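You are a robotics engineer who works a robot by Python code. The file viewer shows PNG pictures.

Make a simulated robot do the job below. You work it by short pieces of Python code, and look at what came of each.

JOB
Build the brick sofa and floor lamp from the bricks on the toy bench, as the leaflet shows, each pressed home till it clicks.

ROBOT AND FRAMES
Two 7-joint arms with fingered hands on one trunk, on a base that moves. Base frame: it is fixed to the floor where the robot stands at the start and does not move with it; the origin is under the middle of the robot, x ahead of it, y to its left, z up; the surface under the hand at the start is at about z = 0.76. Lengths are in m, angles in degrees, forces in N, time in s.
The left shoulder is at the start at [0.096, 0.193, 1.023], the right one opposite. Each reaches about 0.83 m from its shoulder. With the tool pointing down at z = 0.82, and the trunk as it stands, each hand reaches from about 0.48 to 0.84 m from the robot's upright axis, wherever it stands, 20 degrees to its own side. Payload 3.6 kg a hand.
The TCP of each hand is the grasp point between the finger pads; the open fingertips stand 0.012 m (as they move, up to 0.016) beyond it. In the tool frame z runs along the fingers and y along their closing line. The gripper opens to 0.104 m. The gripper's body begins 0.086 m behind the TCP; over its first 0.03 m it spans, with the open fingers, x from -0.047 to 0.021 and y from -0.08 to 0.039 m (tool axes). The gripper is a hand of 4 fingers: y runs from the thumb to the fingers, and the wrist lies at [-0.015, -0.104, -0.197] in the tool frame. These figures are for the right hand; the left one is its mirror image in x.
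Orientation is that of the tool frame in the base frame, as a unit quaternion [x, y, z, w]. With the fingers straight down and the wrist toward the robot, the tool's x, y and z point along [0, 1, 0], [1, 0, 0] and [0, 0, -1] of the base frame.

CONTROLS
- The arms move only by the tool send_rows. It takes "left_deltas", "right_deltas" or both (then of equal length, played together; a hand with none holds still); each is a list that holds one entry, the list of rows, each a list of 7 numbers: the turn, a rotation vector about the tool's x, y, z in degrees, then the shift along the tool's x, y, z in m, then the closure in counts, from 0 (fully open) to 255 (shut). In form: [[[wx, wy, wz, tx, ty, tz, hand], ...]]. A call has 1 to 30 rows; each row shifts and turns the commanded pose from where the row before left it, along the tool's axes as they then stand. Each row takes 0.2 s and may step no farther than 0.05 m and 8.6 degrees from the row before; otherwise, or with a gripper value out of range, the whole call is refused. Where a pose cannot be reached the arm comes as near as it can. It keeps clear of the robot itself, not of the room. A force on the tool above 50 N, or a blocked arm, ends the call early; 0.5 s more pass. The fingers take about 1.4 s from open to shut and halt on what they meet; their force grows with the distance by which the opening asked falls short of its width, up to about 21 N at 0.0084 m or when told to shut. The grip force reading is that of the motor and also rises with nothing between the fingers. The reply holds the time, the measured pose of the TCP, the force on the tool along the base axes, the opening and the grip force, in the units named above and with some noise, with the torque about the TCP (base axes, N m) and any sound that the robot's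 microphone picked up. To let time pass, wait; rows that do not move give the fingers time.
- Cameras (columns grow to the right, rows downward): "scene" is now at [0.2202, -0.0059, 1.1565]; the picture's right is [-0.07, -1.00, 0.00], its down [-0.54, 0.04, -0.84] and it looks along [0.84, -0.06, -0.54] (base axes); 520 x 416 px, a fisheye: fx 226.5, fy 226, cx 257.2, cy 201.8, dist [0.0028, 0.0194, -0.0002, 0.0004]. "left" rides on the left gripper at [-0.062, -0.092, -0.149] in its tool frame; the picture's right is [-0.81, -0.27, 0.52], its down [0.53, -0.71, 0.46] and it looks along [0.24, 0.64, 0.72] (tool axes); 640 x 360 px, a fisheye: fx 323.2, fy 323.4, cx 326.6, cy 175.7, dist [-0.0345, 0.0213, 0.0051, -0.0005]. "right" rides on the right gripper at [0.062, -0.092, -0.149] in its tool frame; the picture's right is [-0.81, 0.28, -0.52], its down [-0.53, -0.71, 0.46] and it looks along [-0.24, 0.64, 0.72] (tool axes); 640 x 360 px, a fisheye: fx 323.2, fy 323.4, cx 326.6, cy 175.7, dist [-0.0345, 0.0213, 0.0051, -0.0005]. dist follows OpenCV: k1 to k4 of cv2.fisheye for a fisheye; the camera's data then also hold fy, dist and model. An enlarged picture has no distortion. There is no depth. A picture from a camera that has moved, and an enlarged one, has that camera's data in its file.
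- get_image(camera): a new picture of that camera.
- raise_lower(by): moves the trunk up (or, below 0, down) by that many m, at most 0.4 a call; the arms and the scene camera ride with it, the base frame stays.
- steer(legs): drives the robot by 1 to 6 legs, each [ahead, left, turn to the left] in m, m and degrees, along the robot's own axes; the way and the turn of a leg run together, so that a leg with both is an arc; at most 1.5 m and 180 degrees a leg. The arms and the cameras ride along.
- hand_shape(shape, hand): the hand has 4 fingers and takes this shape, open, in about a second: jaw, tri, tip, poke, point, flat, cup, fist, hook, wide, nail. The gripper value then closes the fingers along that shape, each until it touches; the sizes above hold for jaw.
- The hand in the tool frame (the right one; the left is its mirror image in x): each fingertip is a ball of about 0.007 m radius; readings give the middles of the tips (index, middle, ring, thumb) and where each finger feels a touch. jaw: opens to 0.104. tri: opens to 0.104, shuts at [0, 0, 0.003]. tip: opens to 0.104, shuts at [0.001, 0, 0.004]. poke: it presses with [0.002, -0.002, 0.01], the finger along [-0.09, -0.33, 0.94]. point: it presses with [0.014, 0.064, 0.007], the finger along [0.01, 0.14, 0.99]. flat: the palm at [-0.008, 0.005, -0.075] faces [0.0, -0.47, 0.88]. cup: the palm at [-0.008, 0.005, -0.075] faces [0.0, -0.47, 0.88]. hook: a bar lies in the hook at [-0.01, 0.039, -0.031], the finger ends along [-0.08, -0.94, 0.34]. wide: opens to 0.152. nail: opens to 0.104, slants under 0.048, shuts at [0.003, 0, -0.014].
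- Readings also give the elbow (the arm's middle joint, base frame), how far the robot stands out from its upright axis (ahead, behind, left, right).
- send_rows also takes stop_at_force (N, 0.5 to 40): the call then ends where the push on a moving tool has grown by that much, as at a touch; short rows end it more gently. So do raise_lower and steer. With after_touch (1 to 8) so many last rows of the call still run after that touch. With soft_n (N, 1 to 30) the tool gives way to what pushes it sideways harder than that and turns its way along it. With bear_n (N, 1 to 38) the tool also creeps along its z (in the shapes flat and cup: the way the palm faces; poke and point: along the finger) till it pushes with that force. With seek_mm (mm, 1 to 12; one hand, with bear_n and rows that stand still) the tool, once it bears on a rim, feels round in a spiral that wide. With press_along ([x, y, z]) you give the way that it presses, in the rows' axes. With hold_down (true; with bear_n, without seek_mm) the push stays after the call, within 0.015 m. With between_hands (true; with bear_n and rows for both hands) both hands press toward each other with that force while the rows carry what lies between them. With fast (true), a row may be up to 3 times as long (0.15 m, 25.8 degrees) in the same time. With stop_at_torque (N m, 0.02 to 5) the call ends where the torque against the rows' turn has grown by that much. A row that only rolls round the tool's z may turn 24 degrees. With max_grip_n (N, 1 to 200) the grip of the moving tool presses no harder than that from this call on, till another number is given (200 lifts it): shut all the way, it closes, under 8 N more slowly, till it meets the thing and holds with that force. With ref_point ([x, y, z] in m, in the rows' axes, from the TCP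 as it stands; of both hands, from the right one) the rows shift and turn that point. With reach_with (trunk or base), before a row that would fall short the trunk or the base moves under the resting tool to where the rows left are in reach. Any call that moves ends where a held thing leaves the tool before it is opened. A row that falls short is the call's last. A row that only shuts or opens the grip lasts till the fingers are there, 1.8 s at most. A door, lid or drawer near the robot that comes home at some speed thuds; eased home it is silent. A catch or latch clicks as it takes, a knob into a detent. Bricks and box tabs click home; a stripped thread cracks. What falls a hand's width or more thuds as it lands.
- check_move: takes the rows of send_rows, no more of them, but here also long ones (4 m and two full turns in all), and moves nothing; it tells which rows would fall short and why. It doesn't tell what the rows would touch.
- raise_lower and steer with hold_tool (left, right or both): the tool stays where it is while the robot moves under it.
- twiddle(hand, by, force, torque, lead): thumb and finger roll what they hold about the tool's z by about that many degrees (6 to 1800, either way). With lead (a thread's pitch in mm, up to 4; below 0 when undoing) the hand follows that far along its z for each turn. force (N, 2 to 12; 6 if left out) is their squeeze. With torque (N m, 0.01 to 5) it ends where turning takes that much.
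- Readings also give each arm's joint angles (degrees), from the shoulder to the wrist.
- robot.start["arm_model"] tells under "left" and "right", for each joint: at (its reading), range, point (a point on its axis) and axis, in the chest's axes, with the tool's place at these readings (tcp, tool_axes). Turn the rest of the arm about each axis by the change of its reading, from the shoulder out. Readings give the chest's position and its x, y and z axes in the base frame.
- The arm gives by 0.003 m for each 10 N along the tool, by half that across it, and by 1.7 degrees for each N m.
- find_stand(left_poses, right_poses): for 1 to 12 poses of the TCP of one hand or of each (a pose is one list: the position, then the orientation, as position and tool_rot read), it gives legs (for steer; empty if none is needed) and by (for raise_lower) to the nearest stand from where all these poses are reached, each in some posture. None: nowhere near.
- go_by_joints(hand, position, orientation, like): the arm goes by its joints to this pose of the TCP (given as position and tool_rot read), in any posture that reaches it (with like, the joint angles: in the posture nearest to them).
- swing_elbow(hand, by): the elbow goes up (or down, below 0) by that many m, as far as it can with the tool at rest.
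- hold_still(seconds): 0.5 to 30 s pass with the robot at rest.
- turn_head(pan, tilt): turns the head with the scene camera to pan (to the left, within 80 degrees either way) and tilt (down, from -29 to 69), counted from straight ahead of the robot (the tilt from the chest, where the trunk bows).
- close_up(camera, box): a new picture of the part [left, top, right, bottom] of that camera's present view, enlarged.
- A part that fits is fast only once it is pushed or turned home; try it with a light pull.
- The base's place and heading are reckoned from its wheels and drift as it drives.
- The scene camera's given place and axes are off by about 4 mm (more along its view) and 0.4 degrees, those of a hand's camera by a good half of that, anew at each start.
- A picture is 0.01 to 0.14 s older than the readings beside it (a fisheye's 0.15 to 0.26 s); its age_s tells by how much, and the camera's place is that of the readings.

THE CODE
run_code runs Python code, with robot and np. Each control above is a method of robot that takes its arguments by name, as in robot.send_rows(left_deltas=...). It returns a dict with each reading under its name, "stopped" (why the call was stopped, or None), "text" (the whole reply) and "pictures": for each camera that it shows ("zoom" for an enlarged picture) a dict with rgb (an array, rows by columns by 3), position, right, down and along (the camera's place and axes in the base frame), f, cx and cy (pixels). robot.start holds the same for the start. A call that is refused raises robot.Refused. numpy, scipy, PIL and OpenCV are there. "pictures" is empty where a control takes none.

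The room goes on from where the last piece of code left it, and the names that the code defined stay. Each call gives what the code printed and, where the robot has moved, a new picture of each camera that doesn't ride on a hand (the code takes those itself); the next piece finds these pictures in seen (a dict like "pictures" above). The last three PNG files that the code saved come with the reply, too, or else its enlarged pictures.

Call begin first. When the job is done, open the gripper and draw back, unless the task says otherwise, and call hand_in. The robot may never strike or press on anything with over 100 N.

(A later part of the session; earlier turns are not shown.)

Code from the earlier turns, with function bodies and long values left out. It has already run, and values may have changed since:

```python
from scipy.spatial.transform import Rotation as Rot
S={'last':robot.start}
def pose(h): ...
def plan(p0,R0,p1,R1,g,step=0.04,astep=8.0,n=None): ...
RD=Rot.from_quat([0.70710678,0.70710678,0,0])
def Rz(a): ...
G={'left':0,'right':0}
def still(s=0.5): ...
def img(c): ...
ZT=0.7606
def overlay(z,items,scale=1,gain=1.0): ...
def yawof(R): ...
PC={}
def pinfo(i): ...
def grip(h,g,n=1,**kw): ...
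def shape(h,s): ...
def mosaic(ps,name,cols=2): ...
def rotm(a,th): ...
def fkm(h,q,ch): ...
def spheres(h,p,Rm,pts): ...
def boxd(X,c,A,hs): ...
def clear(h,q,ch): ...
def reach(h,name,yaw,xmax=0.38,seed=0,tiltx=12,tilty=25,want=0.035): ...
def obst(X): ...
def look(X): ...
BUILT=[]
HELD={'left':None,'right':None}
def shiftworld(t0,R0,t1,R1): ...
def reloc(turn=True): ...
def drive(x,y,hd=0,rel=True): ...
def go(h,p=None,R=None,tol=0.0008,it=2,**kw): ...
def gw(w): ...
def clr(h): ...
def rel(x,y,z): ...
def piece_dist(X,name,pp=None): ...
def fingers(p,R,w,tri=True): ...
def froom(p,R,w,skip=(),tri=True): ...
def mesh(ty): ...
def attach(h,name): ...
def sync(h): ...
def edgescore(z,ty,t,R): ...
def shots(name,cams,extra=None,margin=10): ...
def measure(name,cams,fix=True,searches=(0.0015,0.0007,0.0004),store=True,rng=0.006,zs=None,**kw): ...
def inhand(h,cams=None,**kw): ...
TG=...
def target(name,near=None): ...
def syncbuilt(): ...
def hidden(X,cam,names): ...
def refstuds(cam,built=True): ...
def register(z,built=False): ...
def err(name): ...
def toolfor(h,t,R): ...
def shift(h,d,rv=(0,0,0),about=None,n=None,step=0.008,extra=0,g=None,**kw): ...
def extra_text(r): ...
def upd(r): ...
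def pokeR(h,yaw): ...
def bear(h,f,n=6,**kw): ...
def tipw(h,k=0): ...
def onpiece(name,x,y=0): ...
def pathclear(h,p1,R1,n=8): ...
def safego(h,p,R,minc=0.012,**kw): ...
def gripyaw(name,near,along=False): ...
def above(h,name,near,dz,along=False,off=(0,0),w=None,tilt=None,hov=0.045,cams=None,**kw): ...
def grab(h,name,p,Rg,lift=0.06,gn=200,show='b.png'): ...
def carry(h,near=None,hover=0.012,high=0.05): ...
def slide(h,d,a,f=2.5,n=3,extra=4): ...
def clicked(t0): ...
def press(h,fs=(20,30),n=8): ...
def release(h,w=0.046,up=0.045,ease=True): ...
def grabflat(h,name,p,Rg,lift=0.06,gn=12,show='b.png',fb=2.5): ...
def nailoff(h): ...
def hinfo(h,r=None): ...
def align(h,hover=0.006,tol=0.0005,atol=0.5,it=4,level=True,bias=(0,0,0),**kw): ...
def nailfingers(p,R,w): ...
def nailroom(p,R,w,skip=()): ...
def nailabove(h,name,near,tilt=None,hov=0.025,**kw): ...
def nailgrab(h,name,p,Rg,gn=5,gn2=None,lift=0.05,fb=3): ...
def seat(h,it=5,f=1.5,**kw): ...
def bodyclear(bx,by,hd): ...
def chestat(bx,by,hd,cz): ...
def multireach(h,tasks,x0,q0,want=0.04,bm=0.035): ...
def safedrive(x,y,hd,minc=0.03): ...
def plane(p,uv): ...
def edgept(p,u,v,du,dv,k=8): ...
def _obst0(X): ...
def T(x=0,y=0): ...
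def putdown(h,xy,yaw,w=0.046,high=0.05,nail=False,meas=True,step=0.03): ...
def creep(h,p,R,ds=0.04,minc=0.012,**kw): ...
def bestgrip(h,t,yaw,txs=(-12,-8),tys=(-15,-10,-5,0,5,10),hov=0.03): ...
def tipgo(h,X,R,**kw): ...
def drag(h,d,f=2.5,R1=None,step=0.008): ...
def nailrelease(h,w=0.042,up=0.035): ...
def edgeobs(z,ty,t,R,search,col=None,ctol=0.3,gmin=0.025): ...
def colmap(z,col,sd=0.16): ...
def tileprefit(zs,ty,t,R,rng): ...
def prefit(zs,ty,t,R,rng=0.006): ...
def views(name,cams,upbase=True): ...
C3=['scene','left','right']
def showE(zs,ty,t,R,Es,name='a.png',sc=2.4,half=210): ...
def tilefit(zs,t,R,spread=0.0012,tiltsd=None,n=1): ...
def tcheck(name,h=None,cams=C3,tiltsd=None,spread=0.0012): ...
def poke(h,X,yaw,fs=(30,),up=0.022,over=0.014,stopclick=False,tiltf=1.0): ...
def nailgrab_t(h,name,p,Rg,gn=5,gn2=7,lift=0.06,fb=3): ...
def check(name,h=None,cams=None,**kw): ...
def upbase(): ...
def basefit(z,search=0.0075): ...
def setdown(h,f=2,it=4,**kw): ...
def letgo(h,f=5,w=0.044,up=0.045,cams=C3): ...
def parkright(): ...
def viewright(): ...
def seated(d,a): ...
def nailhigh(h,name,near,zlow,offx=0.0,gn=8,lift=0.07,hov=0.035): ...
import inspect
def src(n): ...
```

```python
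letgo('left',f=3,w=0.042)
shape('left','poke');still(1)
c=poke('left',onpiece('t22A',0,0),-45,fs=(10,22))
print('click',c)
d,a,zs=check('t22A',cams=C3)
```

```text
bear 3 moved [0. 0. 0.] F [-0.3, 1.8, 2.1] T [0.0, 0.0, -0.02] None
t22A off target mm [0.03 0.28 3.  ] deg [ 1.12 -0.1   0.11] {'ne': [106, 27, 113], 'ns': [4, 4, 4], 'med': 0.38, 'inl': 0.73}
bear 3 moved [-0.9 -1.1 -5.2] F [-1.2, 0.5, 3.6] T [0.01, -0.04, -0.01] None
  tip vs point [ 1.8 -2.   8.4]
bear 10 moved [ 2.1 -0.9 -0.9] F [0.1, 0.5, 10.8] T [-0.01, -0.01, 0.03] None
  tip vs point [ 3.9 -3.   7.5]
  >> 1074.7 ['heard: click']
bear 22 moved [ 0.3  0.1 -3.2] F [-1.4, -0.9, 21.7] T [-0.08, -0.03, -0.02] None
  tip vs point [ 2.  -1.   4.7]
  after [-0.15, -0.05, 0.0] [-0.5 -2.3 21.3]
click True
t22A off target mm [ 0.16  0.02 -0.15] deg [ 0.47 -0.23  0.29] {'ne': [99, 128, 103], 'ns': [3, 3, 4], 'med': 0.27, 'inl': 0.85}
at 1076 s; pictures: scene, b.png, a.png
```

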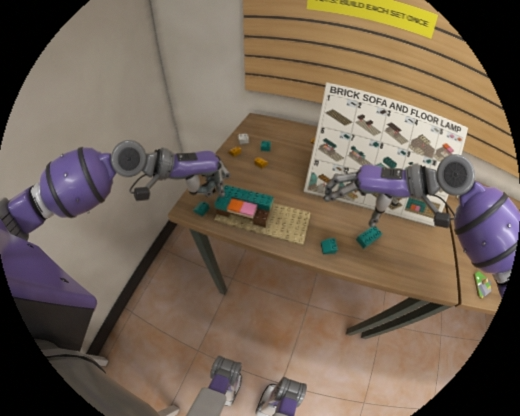

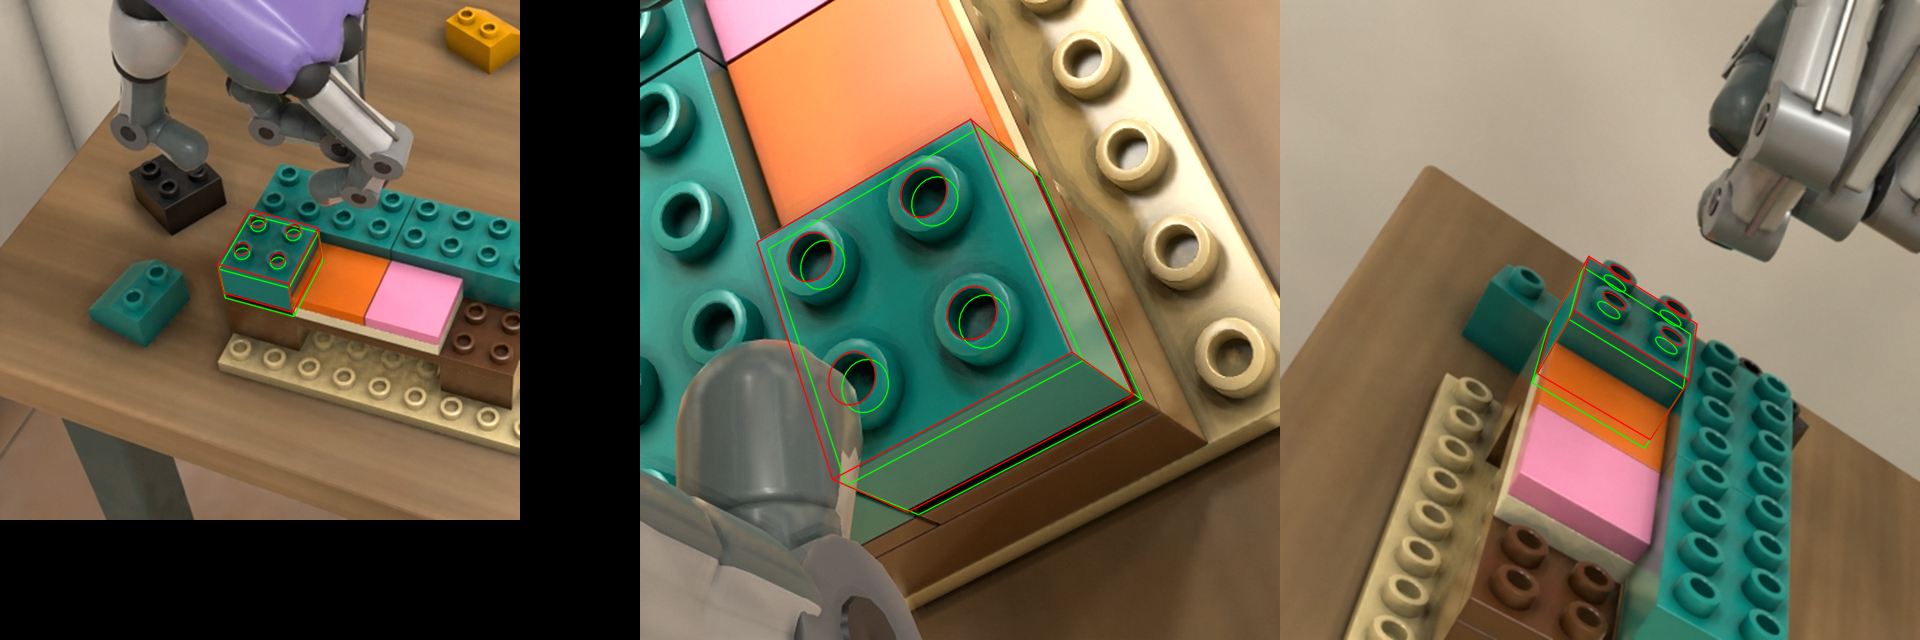

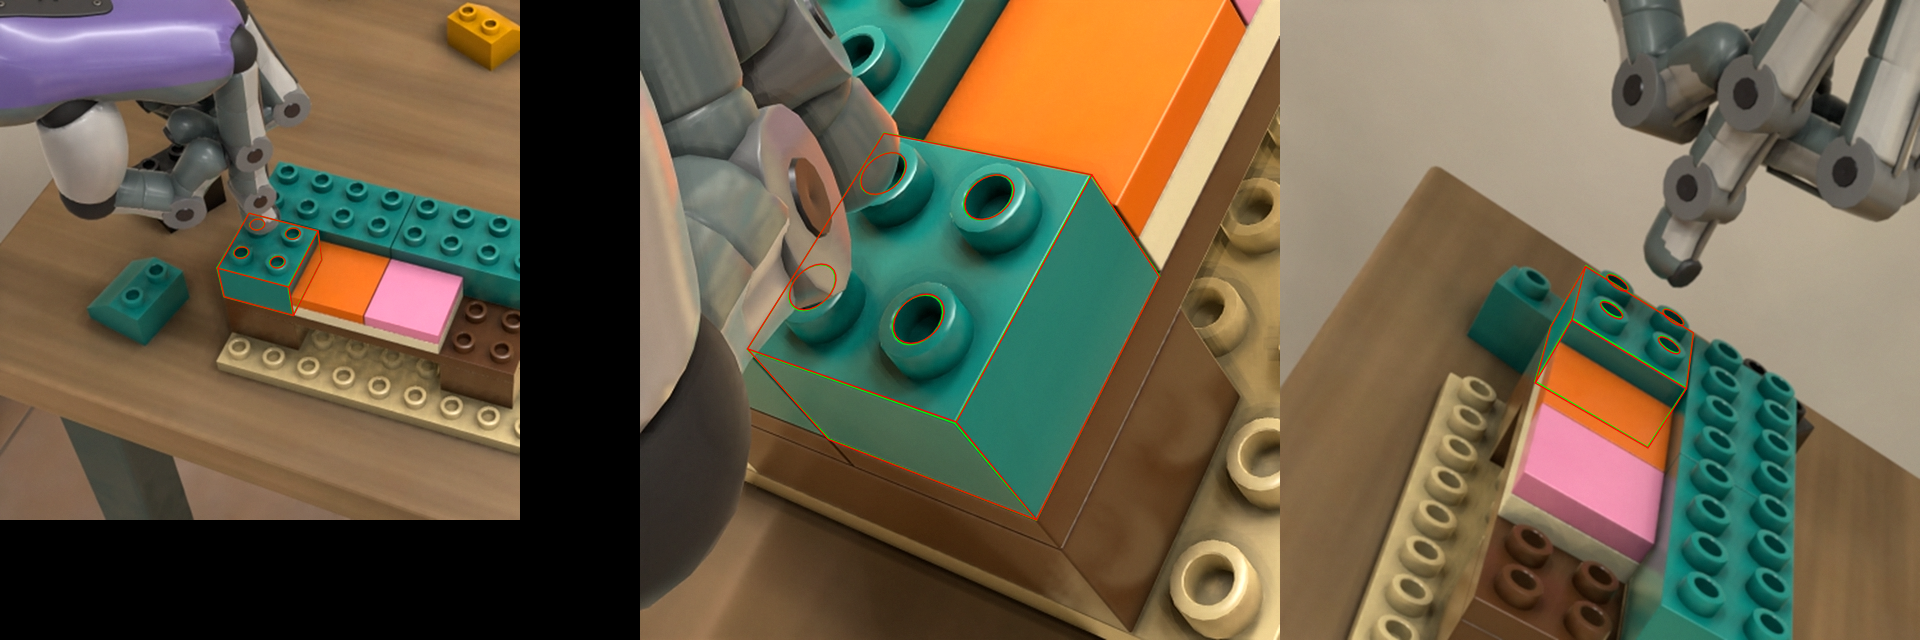

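```python
BUILT.append('t22A');syncbuilt()
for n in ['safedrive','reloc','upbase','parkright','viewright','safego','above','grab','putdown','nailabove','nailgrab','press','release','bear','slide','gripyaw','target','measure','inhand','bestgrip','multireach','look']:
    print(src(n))
print(TG)
```

```text
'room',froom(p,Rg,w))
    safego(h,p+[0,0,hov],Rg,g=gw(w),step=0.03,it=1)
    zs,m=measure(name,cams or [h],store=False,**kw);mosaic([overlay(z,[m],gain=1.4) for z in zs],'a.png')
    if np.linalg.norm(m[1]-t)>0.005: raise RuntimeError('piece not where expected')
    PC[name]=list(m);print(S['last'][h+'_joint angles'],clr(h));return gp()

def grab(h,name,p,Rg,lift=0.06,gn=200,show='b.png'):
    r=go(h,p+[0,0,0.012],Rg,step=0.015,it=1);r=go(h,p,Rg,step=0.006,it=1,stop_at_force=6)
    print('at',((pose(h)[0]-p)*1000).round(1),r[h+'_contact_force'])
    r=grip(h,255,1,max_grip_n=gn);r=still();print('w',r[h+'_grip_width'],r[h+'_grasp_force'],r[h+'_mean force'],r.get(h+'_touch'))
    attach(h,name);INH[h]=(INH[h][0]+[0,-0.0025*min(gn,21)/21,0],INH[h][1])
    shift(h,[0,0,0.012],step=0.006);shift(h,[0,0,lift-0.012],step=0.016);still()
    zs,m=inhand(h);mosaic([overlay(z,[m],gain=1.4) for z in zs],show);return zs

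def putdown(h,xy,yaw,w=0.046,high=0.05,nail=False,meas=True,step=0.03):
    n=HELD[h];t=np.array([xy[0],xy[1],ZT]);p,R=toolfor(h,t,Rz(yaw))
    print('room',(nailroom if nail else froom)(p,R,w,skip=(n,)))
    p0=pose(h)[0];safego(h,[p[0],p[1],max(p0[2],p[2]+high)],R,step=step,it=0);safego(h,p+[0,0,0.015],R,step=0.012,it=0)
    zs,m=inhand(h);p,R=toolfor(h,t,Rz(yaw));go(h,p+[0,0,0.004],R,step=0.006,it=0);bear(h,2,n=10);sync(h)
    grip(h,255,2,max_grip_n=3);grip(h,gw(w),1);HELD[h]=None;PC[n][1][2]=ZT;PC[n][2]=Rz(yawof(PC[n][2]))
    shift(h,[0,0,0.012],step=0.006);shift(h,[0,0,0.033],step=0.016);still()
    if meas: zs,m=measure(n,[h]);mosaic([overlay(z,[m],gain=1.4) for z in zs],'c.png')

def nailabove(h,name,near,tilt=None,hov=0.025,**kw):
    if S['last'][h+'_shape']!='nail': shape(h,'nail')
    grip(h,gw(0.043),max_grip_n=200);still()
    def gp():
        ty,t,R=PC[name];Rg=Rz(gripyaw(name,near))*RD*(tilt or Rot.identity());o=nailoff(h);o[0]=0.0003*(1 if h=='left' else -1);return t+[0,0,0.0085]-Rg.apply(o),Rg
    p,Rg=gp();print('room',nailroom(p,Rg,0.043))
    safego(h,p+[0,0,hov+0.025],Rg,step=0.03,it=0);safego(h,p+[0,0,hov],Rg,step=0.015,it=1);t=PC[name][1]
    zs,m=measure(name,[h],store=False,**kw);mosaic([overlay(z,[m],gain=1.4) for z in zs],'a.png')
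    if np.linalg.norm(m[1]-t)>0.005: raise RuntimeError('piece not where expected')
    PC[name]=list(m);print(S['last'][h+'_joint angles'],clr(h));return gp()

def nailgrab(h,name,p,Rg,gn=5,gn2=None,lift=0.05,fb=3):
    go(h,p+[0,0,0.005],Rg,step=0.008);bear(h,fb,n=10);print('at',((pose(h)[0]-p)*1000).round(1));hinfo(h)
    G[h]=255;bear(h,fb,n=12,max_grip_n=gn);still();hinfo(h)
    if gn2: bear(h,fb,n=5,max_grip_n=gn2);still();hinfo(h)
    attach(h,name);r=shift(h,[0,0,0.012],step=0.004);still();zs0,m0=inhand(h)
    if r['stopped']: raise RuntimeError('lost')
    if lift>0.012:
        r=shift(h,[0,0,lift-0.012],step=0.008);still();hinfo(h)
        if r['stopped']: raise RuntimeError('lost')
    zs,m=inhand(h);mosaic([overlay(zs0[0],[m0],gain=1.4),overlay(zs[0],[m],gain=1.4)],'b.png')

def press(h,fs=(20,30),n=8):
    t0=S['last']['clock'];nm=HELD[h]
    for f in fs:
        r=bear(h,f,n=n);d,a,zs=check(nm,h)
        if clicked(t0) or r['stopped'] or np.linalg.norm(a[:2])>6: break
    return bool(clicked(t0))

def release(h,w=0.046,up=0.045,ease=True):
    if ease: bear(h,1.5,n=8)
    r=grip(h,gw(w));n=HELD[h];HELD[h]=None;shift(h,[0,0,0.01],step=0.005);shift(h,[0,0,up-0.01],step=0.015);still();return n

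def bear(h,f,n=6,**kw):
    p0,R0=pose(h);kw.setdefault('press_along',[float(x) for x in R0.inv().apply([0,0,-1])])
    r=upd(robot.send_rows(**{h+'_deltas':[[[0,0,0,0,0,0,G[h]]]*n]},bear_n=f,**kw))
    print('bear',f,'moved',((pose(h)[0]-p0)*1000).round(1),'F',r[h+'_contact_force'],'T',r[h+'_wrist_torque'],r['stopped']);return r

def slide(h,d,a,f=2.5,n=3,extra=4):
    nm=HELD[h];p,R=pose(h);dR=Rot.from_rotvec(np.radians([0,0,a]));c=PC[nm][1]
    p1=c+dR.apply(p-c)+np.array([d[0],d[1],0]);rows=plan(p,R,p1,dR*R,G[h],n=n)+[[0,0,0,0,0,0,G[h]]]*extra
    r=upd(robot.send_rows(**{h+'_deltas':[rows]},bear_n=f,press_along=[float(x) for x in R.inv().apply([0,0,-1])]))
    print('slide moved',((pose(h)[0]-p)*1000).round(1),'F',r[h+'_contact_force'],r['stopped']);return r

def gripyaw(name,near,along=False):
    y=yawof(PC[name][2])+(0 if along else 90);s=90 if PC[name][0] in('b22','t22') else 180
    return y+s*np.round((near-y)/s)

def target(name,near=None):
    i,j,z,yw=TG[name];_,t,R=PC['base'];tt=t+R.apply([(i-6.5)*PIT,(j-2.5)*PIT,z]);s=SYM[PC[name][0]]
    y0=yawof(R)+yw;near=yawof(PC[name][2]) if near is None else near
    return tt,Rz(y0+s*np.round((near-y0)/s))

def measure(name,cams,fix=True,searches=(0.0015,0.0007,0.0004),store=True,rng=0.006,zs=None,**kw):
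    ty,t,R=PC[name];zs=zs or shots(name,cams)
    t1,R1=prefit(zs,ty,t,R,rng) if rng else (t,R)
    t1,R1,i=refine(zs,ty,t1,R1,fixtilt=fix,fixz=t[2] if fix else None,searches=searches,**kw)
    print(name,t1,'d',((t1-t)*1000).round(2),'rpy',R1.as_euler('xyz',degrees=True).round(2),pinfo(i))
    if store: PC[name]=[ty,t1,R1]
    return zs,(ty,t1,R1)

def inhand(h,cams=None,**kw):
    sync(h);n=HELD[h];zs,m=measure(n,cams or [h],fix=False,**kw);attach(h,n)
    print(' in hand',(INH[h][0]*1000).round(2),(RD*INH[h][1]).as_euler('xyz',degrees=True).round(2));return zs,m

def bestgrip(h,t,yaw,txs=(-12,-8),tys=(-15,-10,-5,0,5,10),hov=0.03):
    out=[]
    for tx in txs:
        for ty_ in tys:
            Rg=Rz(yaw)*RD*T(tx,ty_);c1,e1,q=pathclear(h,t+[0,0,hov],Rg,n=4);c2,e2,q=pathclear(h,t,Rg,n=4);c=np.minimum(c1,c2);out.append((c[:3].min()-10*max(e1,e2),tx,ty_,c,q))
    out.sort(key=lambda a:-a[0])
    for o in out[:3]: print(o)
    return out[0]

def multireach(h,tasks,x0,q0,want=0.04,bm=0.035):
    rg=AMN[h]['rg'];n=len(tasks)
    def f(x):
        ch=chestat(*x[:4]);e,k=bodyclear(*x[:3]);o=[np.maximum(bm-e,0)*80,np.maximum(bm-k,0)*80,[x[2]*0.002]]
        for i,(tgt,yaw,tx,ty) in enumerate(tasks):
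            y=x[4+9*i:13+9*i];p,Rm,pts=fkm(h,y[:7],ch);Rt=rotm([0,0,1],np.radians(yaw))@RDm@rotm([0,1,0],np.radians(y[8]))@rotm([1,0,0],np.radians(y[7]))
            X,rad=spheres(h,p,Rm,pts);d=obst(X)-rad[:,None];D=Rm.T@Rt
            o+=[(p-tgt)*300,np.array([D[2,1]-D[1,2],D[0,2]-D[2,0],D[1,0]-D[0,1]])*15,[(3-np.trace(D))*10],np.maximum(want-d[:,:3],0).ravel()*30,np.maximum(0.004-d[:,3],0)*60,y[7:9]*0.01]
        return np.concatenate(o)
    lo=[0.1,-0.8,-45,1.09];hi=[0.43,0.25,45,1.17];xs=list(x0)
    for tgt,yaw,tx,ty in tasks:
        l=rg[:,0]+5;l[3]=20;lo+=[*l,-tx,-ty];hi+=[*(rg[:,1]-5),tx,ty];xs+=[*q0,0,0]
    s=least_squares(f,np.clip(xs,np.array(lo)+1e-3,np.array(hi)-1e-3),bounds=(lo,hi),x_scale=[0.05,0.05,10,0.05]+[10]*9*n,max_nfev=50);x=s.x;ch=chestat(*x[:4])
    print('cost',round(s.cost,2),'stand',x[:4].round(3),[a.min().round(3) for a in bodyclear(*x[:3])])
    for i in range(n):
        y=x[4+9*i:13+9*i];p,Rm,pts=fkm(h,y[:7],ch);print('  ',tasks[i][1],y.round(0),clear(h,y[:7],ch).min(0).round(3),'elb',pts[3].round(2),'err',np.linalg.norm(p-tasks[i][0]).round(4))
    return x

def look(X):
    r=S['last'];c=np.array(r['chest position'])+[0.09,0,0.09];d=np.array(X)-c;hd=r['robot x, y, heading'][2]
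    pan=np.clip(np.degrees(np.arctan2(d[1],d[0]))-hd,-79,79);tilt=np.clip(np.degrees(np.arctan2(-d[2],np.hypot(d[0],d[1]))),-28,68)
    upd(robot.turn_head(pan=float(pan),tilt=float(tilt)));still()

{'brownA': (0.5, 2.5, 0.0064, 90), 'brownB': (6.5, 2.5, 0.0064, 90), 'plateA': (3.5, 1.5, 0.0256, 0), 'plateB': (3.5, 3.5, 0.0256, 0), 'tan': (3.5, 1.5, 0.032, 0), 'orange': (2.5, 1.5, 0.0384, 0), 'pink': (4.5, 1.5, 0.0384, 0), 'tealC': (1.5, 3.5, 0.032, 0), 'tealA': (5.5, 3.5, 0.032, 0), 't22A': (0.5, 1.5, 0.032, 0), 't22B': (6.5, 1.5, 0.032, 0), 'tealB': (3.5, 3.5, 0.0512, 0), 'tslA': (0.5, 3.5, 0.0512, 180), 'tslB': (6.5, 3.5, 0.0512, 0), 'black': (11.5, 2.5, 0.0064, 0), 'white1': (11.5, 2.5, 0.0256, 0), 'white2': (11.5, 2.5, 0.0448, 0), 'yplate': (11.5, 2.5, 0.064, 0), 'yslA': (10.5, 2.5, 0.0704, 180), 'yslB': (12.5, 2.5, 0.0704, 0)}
at 1076 s; pictures: none, as the robot has not moved
```

```python
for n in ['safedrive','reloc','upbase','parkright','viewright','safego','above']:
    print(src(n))
print({k:(v[0],v[1].round(4).tolist(),round(yawof(v[2]),1)) for k,v in PC.items()})
```

```text
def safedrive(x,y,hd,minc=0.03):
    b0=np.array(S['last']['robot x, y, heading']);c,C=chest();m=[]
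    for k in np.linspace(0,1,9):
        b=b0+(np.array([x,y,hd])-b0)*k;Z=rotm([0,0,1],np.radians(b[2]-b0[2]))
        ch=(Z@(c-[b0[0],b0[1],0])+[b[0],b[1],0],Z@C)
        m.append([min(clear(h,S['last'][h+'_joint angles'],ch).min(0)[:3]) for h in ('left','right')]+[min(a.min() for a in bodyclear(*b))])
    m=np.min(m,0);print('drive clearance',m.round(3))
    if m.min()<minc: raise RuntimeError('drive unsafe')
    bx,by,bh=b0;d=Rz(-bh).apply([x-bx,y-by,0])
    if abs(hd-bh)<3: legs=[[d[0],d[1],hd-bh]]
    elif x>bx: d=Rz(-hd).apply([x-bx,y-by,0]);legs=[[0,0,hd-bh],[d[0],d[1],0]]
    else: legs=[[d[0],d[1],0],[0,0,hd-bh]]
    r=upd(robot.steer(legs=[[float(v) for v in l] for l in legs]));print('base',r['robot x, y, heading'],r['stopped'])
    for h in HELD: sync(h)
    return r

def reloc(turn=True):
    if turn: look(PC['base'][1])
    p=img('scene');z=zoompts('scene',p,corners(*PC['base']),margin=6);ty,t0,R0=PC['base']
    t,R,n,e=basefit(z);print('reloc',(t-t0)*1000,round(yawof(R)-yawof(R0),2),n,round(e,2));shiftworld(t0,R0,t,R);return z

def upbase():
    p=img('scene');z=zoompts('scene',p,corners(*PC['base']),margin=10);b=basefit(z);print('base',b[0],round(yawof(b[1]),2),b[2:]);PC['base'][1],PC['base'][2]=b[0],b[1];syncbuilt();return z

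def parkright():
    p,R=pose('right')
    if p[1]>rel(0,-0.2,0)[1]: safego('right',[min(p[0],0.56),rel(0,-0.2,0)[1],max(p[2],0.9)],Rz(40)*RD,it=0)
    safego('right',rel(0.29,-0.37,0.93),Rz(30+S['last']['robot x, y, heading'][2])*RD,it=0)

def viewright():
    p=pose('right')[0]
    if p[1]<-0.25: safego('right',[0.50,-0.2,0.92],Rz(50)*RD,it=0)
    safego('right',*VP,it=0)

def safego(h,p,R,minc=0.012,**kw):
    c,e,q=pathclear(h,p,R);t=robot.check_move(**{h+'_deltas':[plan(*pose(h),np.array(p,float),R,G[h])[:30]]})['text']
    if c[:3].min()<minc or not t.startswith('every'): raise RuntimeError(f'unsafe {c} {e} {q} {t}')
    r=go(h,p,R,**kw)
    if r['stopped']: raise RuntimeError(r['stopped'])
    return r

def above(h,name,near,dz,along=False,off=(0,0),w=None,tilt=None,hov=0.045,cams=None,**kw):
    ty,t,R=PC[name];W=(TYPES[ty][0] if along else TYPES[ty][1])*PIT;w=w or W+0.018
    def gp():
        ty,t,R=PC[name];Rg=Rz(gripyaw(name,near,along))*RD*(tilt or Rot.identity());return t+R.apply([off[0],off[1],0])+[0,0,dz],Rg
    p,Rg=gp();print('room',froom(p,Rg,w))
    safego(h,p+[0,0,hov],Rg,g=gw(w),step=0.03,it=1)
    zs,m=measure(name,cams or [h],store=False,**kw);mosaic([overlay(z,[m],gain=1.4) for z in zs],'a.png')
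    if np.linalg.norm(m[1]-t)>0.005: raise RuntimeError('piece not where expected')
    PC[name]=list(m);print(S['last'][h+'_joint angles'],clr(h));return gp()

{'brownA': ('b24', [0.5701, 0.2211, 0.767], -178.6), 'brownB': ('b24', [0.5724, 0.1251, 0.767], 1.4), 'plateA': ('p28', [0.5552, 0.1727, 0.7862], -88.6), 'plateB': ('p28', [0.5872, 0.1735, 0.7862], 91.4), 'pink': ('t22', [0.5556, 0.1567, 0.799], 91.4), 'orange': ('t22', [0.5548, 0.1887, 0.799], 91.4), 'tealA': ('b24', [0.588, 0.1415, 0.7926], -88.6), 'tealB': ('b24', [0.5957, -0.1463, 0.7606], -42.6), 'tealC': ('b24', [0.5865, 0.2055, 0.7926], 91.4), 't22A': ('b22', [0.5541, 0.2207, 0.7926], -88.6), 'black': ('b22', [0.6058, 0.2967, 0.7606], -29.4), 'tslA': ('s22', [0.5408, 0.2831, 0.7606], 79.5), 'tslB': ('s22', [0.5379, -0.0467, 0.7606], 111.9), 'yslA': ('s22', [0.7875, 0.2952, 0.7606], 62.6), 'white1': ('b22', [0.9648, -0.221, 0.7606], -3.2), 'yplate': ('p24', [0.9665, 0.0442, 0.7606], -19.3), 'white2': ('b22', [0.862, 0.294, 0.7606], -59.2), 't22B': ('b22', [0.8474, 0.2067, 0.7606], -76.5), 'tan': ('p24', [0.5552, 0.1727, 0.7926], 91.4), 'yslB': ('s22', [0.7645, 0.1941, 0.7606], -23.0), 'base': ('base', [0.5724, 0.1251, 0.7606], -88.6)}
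at 1076 s; pictures: none, as the robot has not moved
```

```python
t=PC['t22B'][1]
for yaw in (13.5,-76.5):
    Rg=Rz(yaw)*RD
    p=t+[0,0,0.03]
    c,e,q=pathclear('left',p+[0,0,0.03],Rg);print(yaw,c,e,q,nailroom(t+[0,0,0.03],Rg,0.044,skip=('t22B',)))
    print(robot.check_move(left_deltas=[plan(*pose('left'),p,Rg,G['left'])[:30]])['text'])
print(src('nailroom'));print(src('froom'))
```

```text
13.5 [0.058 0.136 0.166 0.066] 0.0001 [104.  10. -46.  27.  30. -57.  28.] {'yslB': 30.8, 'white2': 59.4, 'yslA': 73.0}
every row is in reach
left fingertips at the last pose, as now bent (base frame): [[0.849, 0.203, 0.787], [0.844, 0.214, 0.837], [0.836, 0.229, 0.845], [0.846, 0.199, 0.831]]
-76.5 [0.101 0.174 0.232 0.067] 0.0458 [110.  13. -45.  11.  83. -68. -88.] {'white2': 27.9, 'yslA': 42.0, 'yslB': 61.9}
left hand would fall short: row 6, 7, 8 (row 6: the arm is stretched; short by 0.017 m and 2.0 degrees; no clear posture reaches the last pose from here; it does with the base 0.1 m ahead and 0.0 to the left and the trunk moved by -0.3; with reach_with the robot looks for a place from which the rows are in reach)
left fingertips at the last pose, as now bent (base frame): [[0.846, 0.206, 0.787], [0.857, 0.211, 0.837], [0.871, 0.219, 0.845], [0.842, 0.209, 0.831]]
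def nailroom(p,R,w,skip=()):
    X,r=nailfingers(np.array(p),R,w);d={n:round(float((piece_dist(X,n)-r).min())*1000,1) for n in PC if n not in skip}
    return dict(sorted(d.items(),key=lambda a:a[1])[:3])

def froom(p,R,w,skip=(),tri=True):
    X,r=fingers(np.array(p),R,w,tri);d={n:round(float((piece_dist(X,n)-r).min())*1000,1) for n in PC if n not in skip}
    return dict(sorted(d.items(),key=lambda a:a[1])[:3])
at 1076 s; pictures: scene
```

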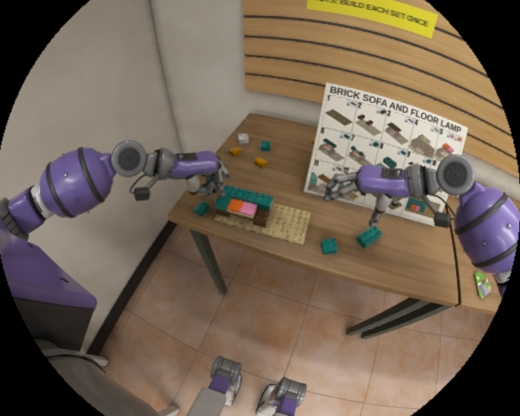

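```python
p,R=pose('left')
safego('left',[p[0]+0.03,p[1],0.89],Rz(-20)*RD,it=0)
zs,m=measure('t22B',['scene'])
nailhigh('left','t22B',13,zlow=0.012)
```

```text
t22B [0.8449 0.2082 0.7606] d [-2.45  1.52  0.  ] rpy [  0.     0.   -75.06] {'ne': [161], 'ns': [4], 'med': 0.72, 'inl': 0.66}
room {'t22B': 5.3, 'yslB': 11.9, 'white2': 51.7}
t22B [0.8459 0.2065 0.7606] d [ 0.97 -1.78  0.  ] rpy [  0.     0.   -76.58] {'ne': [69], 'ns': [3], 'med': 0.43, 'inl': 0.63}
  >> 1088.6 ['left hand out of reach, approached as far as the arm can: row 1 (row 1: the arm is stretched; short by 0.005 m and 0.0 degrees)']
FAR from goal [0.8464 0.2084 0.7786] [0.8466 0.2066 0.7653]
at [-0.2  1.8 13.3] [0.2, 0.26, 0.12]
 w 0.0001 gf 8.2 F [-0.1, 0.35, -0.14] tips [[-0.0038, 0.0027, -0.0139], [0.0092, -0.0036, -0.0569], [0.0254, -0.0063, -0.0631], [-0.0035, -0.0072, -0.0146]] touch None
t22B [0.8427 0.2066 0.7606] d [-3.23  0.12  0.  ] rpy [  0.     0.   -76.43] {'ne': [86], 'ns': [2], 'med': 0.31, 'inl': 0.76}
 w 0.0001 gf 7.9 F [0.15, 0.03, 0.2] tips [[-0.0038, 0.0027, -0.0139], [0.009, -0.0017, -0.059], [0.0254, -0.0044, -0.0661], [-0.0035, -0.0072, -0.0146]] touch None
NO STUDS
t22B [0.8417 0.2072 0.8286] d [ 1.34 -0.1  -2.42] rpy [ -3.54  -9.8  -75.86] {'ne': [27], 'ns': [0], 'med': 0.9, 'inl': 0.56}
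 in hand [-1.02 -4.15 17.97] [ -0.29  -0.37 -89.91]
at 1096 s; pictures: scene, b.png
```

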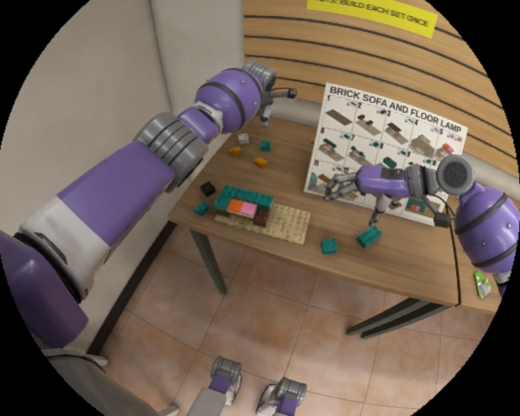

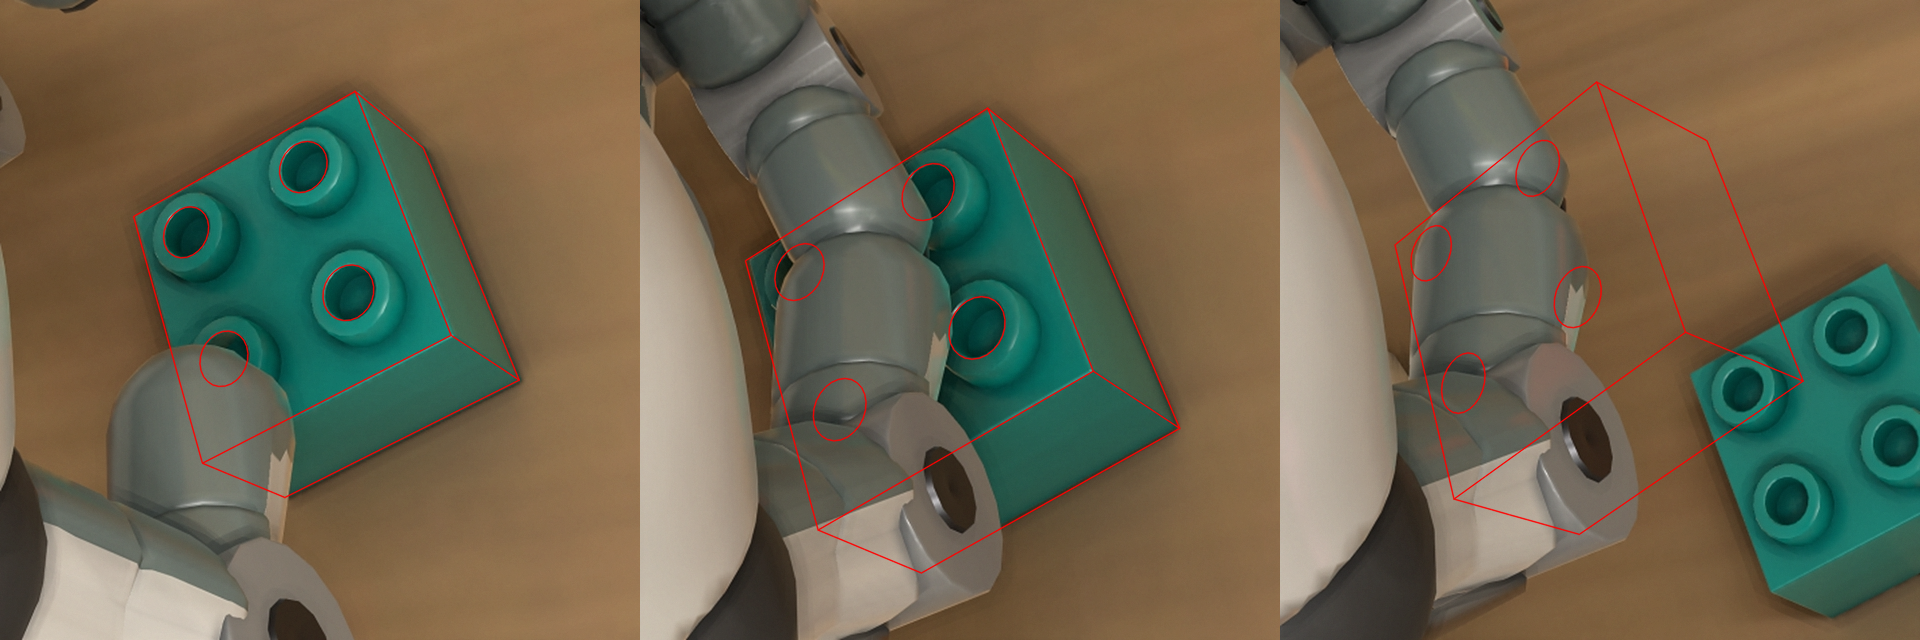

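```python
HELD['left']=None
PC['t22B']=['b22',np.array([0.8427,0.2066,ZT]),Rz(-76.4)]
zs,m=measure('t22B',['left'])
safego('left',[0.68,0.22,0.89],Rz(5)*RD,it=0)
z=upbase()
parkright()
safedrive(0.20,0.02,0);z=reloc()
zs,m=measure('t22B',['scene'],store=False)
mosaic([overlay(z,[PC['base']]),overlay(zs[0],[m])],'a.png')
```

```text
t22B [0.8438 0.2061 0.7606] d [ 1.12 -0.5   0.  ] rpy [  0.     0.   -76.67] {'ne': [80], 'ns': [4], 'med': 0.35, 'inl': 0.85}
base [0.5724 0.1249 0.7606] -88.64 (44, 0.02771054887020341)
drive clearance [0.139 0.218 0.13 ]
base [0.1954, 0.0245, 0.1] None
reloc [0.6412 0.6724 0.    ] -0.01 44 0.04
t22B [0.8446 0.2081 0.7606] d [0.16 1.34 0.  ] rpy [  0.     0.   -77.15] {'ne': [161], 'ns': [4], 'med': 0.36, 'inl': 0.78}
at 1106 s; pictures: scene, a.png
```

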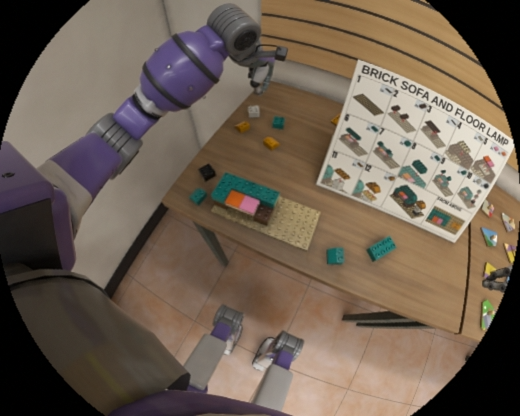

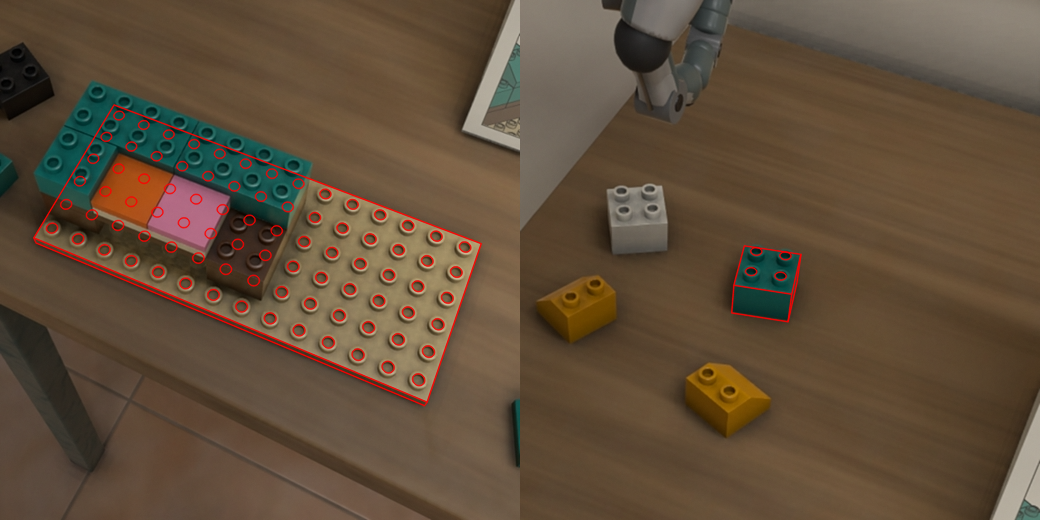

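```python
def nailhigh(h,name,near,zlow,offx=0.0,gn=8,lift=0.07,hov=0.035,tilt=None):
    if S['last'][h+'_shape']!='nail': shape(h,'nail')
    grip(h,gw(0.044),max_grip_n=200);still()
    def gp():
        ty,t,R=PC[name];Rg=Rz(gripyaw(name,near))*RD*(tilt or Rot.identity());o=nailoff(h);o[0]=0;return t+R.apply([offx,0,0])+[0,0,0.0075+zlow]-Rg.apply(o),Rg
    p,Rg=gp();print('room',nailroom(p,Rg,0.044))
    tx=robot.check_move(**{h+'_deltas':[plan(*pose(h),p-[0,0,0.004],Rg,G[h])[:30]]})['text']
    if not tx.startswith('every'): raise RuntimeError(tx)
    safego(h,p+[0,0,hov+0.02],Rg,step=0.03,it=0);safego(h,p+[0,0,hov],Rg,step=0.015,it=1);t=PC[name][1]
    zs0,m0=measure(name,[h],store=False)
    if np.linalg.norm(m0[1]-t)>0.005: mosaic([overlay(zs0[0],[m0])],'b.png');raise RuntimeError('piece not where expected')
    PC[name]=list(m0);p,Rg=gp();go(h,p+[0,0,0.012],Rg,step=0.012,it=0);r=go(h,p,Rg,step=0.006,it=2,tol=0.001);print('at',((pose(h)[0]-p)*1000).round(1),r[h+'_mean force'])
    if np.linalg.norm(pose(h)[0]-p)>0.003: raise RuntimeError('not at the piece')
    grip(h,255,1,max_grip_n=gn);still(1);hinfo(h)
    if S['last'][h+'_grip_width']<0.015: raise RuntimeError('missed')
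    zs1,m1=measure(name,[h]);attach(h,name)
    r=shift(h,[0,0,0.012],step=0.004);r=shift(h,[0,0,lift-0.012],step=0.01);still();hinfo(h)
    zs,m=inhand(h,store=False);mosaic([overlay(zs0[0],[m0],gain=1.3),overlay(zs1[0],[m1],gain=1.3),overlay(zs[0],[m],gain=1.3)],'b.png',3)
nailhigh('left','t22B',-76,zlow=0.012)
```

```text
room {'t22B': 6.0, 'white2': 18.5, 'yslA': 30.9}
t22B [0.8469 0.2079 0.7606] d [2.41 1.23 0.  ] rpy [  0.     0.   -77.12] {'ne': [17], 'ns': [4], 'med': 0.4, 'inl': 0.64}
at [-0.6 -0.5  1. ] [-0.04, 0.51, -0.11]
 w 0.0259 gf 8.5 F [0.12, 0.39, 1.15] tips [[-0.0024, 0.0201, -0.0133], [0.0095, -0.0025, -0.0576], [0.0255, -0.0051, -0.0663], [-0.0018, -0.0216, -0.0146]] touch [[0.0013, 0.0151, -0.0104], None, None, [-0.0001, -0.0167, -0.0094]]
t22B [0.8456 0.2115 0.7606] d [-1.29  3.57  0.  ] rpy [  0.     0.   -77.66] {'ne': [41], 'ns': [4], 'med': 0.09, 'inl': 0.73}
 w 0.0257 gf 7.9 F [0.03, -0.26, -0.5] tips [[-0.0024, 0.0201, -0.0133], [0.0095, -0.0025, -0.0576], [0.0255, -0.0051, -0.0663], [-0.0017, -0.0227, -0.0136]] touch [[0.0009, 0.0147, -0.0093], None, None, [0.0002, -0.0173, -0.0089]]
t22B [0.8478 0.2085 0.8281] d [ 3.57 -3.31 -1.77] rpy [ -0.02  -1.06 -77.51] {'ne': [72], 'ns': [4], 'med': 0.24, 'inl': 0.75}
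 in hand [ 0.22 -4.06  6.2 ] [ 0.11 -0.01 -0.52]
at 1123 s; pictures: scene, b.png
```

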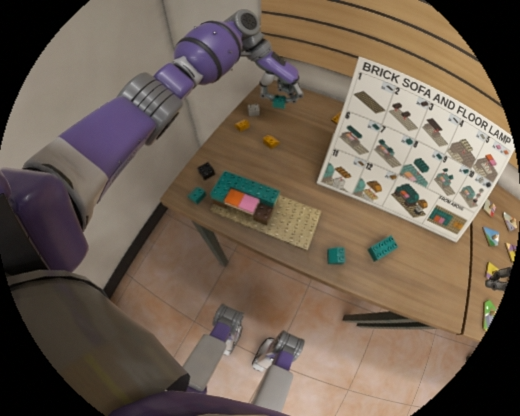

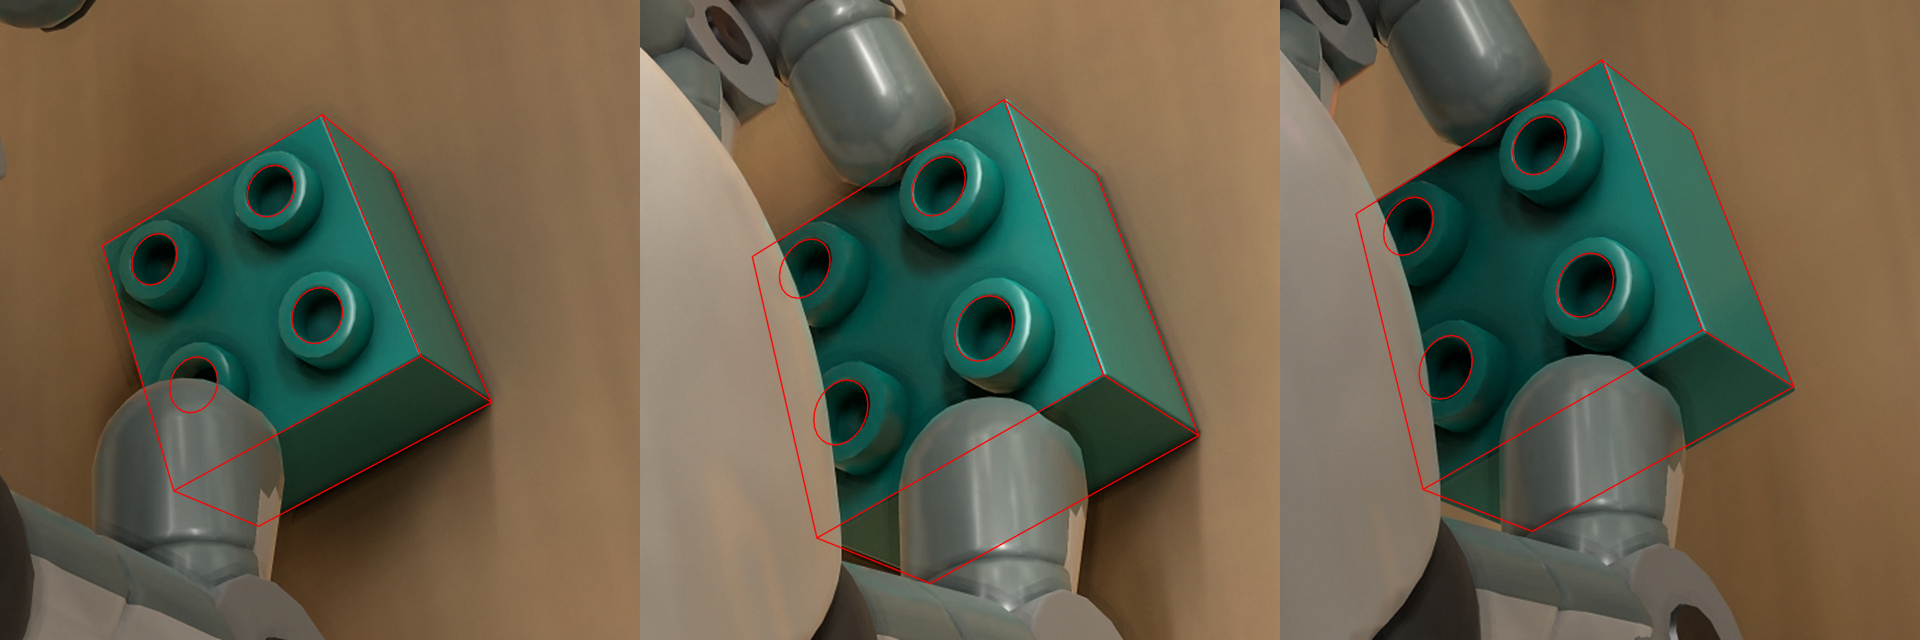

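```python
p,R=pose('left')
safego('left',[0.76,0.2,0.88],R,step=0.02,it=0)
safedrive(0.07,0.0,0);z=reloc()
viewright()
sync('left');tt,Rt=target('t22B');p,R=toolfor('left',tt+[0,0,0.0034],Rt)
print(yawof(Rt),p,nailroom(p,R,0.03,skip=('t22B',)),nailroom(p,R,0.042,skip=('t22B',)))
hinfo('left')
print(pathclear('left',p+[0,0,0.02],R))
```

```text
drive clearance [0.093 0.221 0.13 ]
base [0.0683, 0.0021, -0.3] None
reloc [0.2333 0.1193 0.    ] 0.02 44 0.03
-88.6280783031401 [0.5572 0.1213 0.8022] {'pink': 3.8, 'orange': 5.9, 'tan': 6.4} {'pink': 3.8, 'orange': 4.0, 'tan': 6.9}
 w 0.0255 gf 7.8 F [0.49, -0.12, -0.31] tips [[-0.0027, 0.0203, -0.0129], [0.0096, -0.0026, -0.0593], [0.0248, -0.004, -0.0661], [-0.0006, -0.0213, -0.0153]] touch [[-0.0002, 0.0151, -0.0098], None, None, [0.0013, -0.0158, -0.0088]]
(array([0.12 , 0.199, 0.397, 0.068]), np.float64(0.0), array([ 73.,  39., -35., 101.,  83., -87., -46.]))
at 1133 s; pictures: scene, 2562_zoom.png
```

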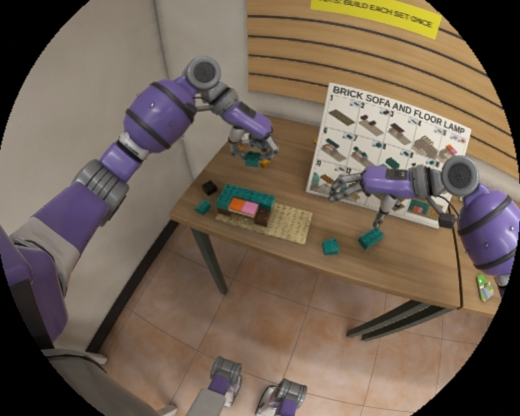

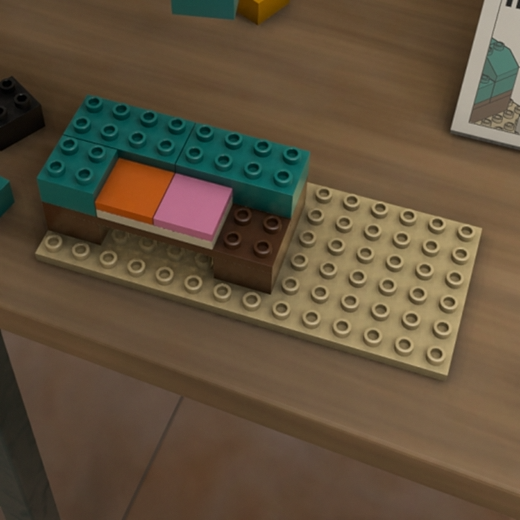

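```python
carry('left',near=-90,hover=0.028,high=0.03)
d,a=align('left',hover=0.026,bias=(-0.0015,-0.0015,0),it=3,cams=C3,tol=0.0007)
```

```text
[73.7, 38.4, -34.7, 101.2, 83.3, -87.7, -45.8] [0.136 0.216 0.457 0.074]
t22B off target mm [ 0.44 -3.56 28.39] deg [ 0.83 -2.03  0.48] {'ne': [87, 25, 64], 'ns': [4, 4, 2], 'med': 0.51, 'inl': 0.69}
t22B off target mm [-0.83 -1.11 25.92] deg [-0.04 -0.19 -1.47] {'ne': [81, 30, 58], 'ns': [4, 4, 1], 'med': 0.48, 'inl': 0.71}
t22B off target mm [-2.08 -1.53 26.07] deg [-0.22 -0.46 -0.61] {'ne': [81, 28, 61], 'ns': [4, 4, 2], 'med': 0.45, 'inl': 0.69}
t22B off target mm [-1.06 -2.07 25.93] deg [-0.09  1.25 -0.63] {'ne': [84, 34, 74], 'ns': [4, 4, 1], 'med': 0.49, 'inl': 0.71}
at 1140 s; pictures: scene, a.png
```

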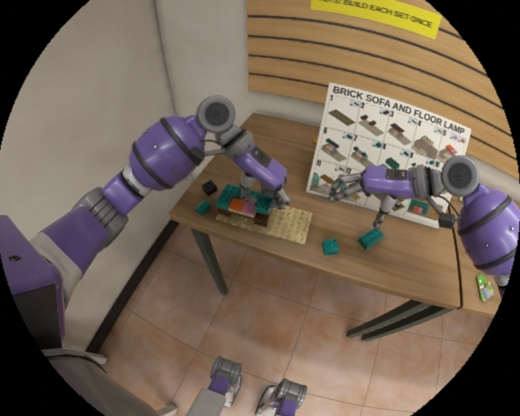

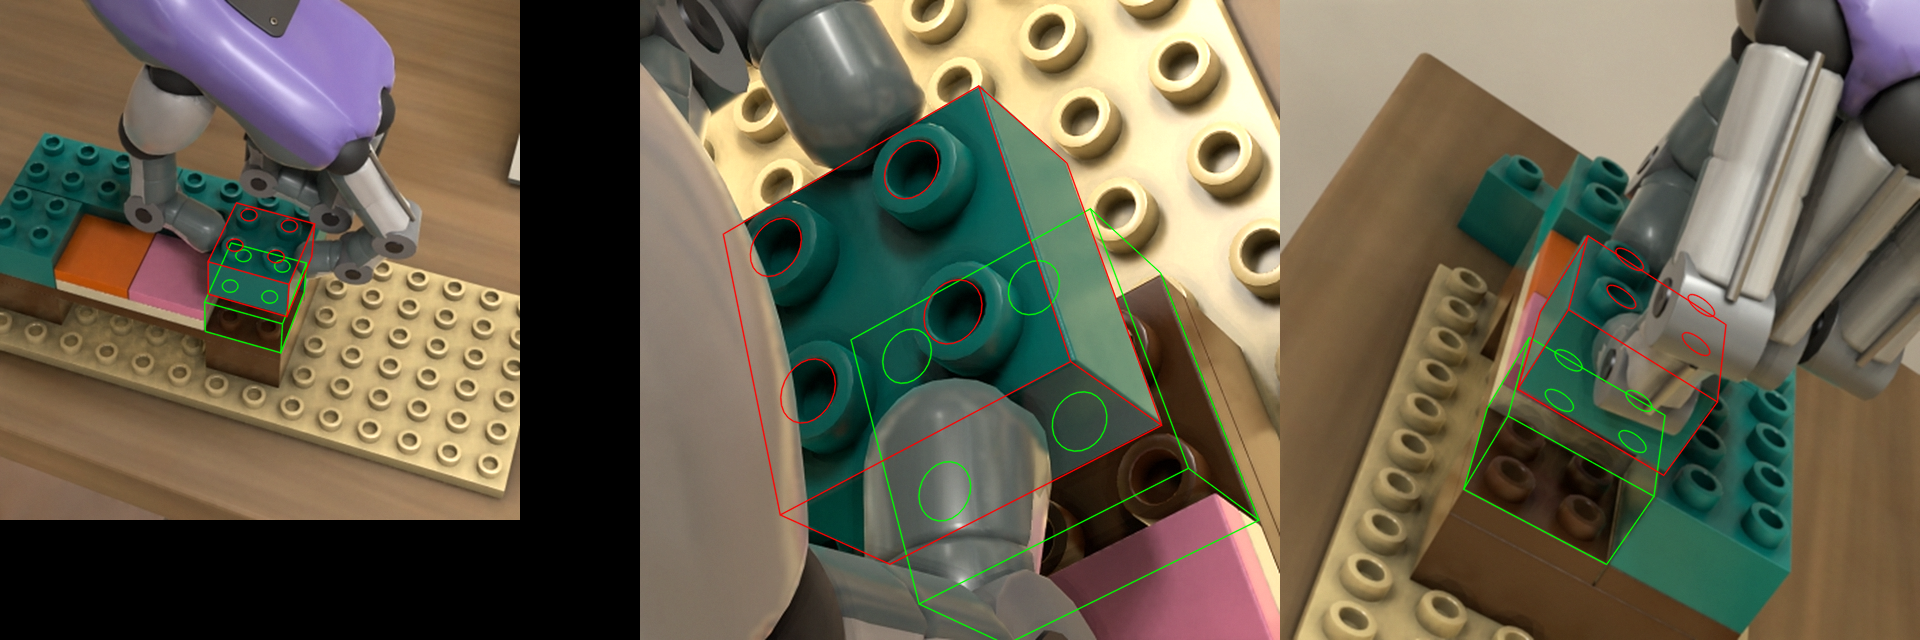

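```python
ok=setdown('left',f=2,cams=C3)
```

```text
t22B off target mm [-1.82 -1.13  6.41] deg [ 0.47  1.   -0.24] {'ne': [87, 30, 86], 'ns': [4, 4, 2], 'med': 0.47, 'inl': 0.71}
bear 2 moved [ 0.   0.2 -1.9] F [1.1, -1.3, 2.7] T [0.04, 0.0, 0.03] None
t22B off target mm [-1.68 -1.9   3.98] deg [ 0.58  0.91 -1.19] {'ne': [82, 41, 86], 'ns': [4, 4, 2], 'med': 0.45, 'inl': 0.73}
slide moved [ 2.6  0.4 -0.4] F [-0.2, -0.5, 1.2] None
t22B off target mm [0.05 0.05 3.21] deg [-0.2   0.28  0.04] {'ne': [85, 52, 76], 'ns': [4, 4, 2], 'med': 0.44, 'inl': 0.72}
seated True
at 1146 s; pictures: scene, a.png
```

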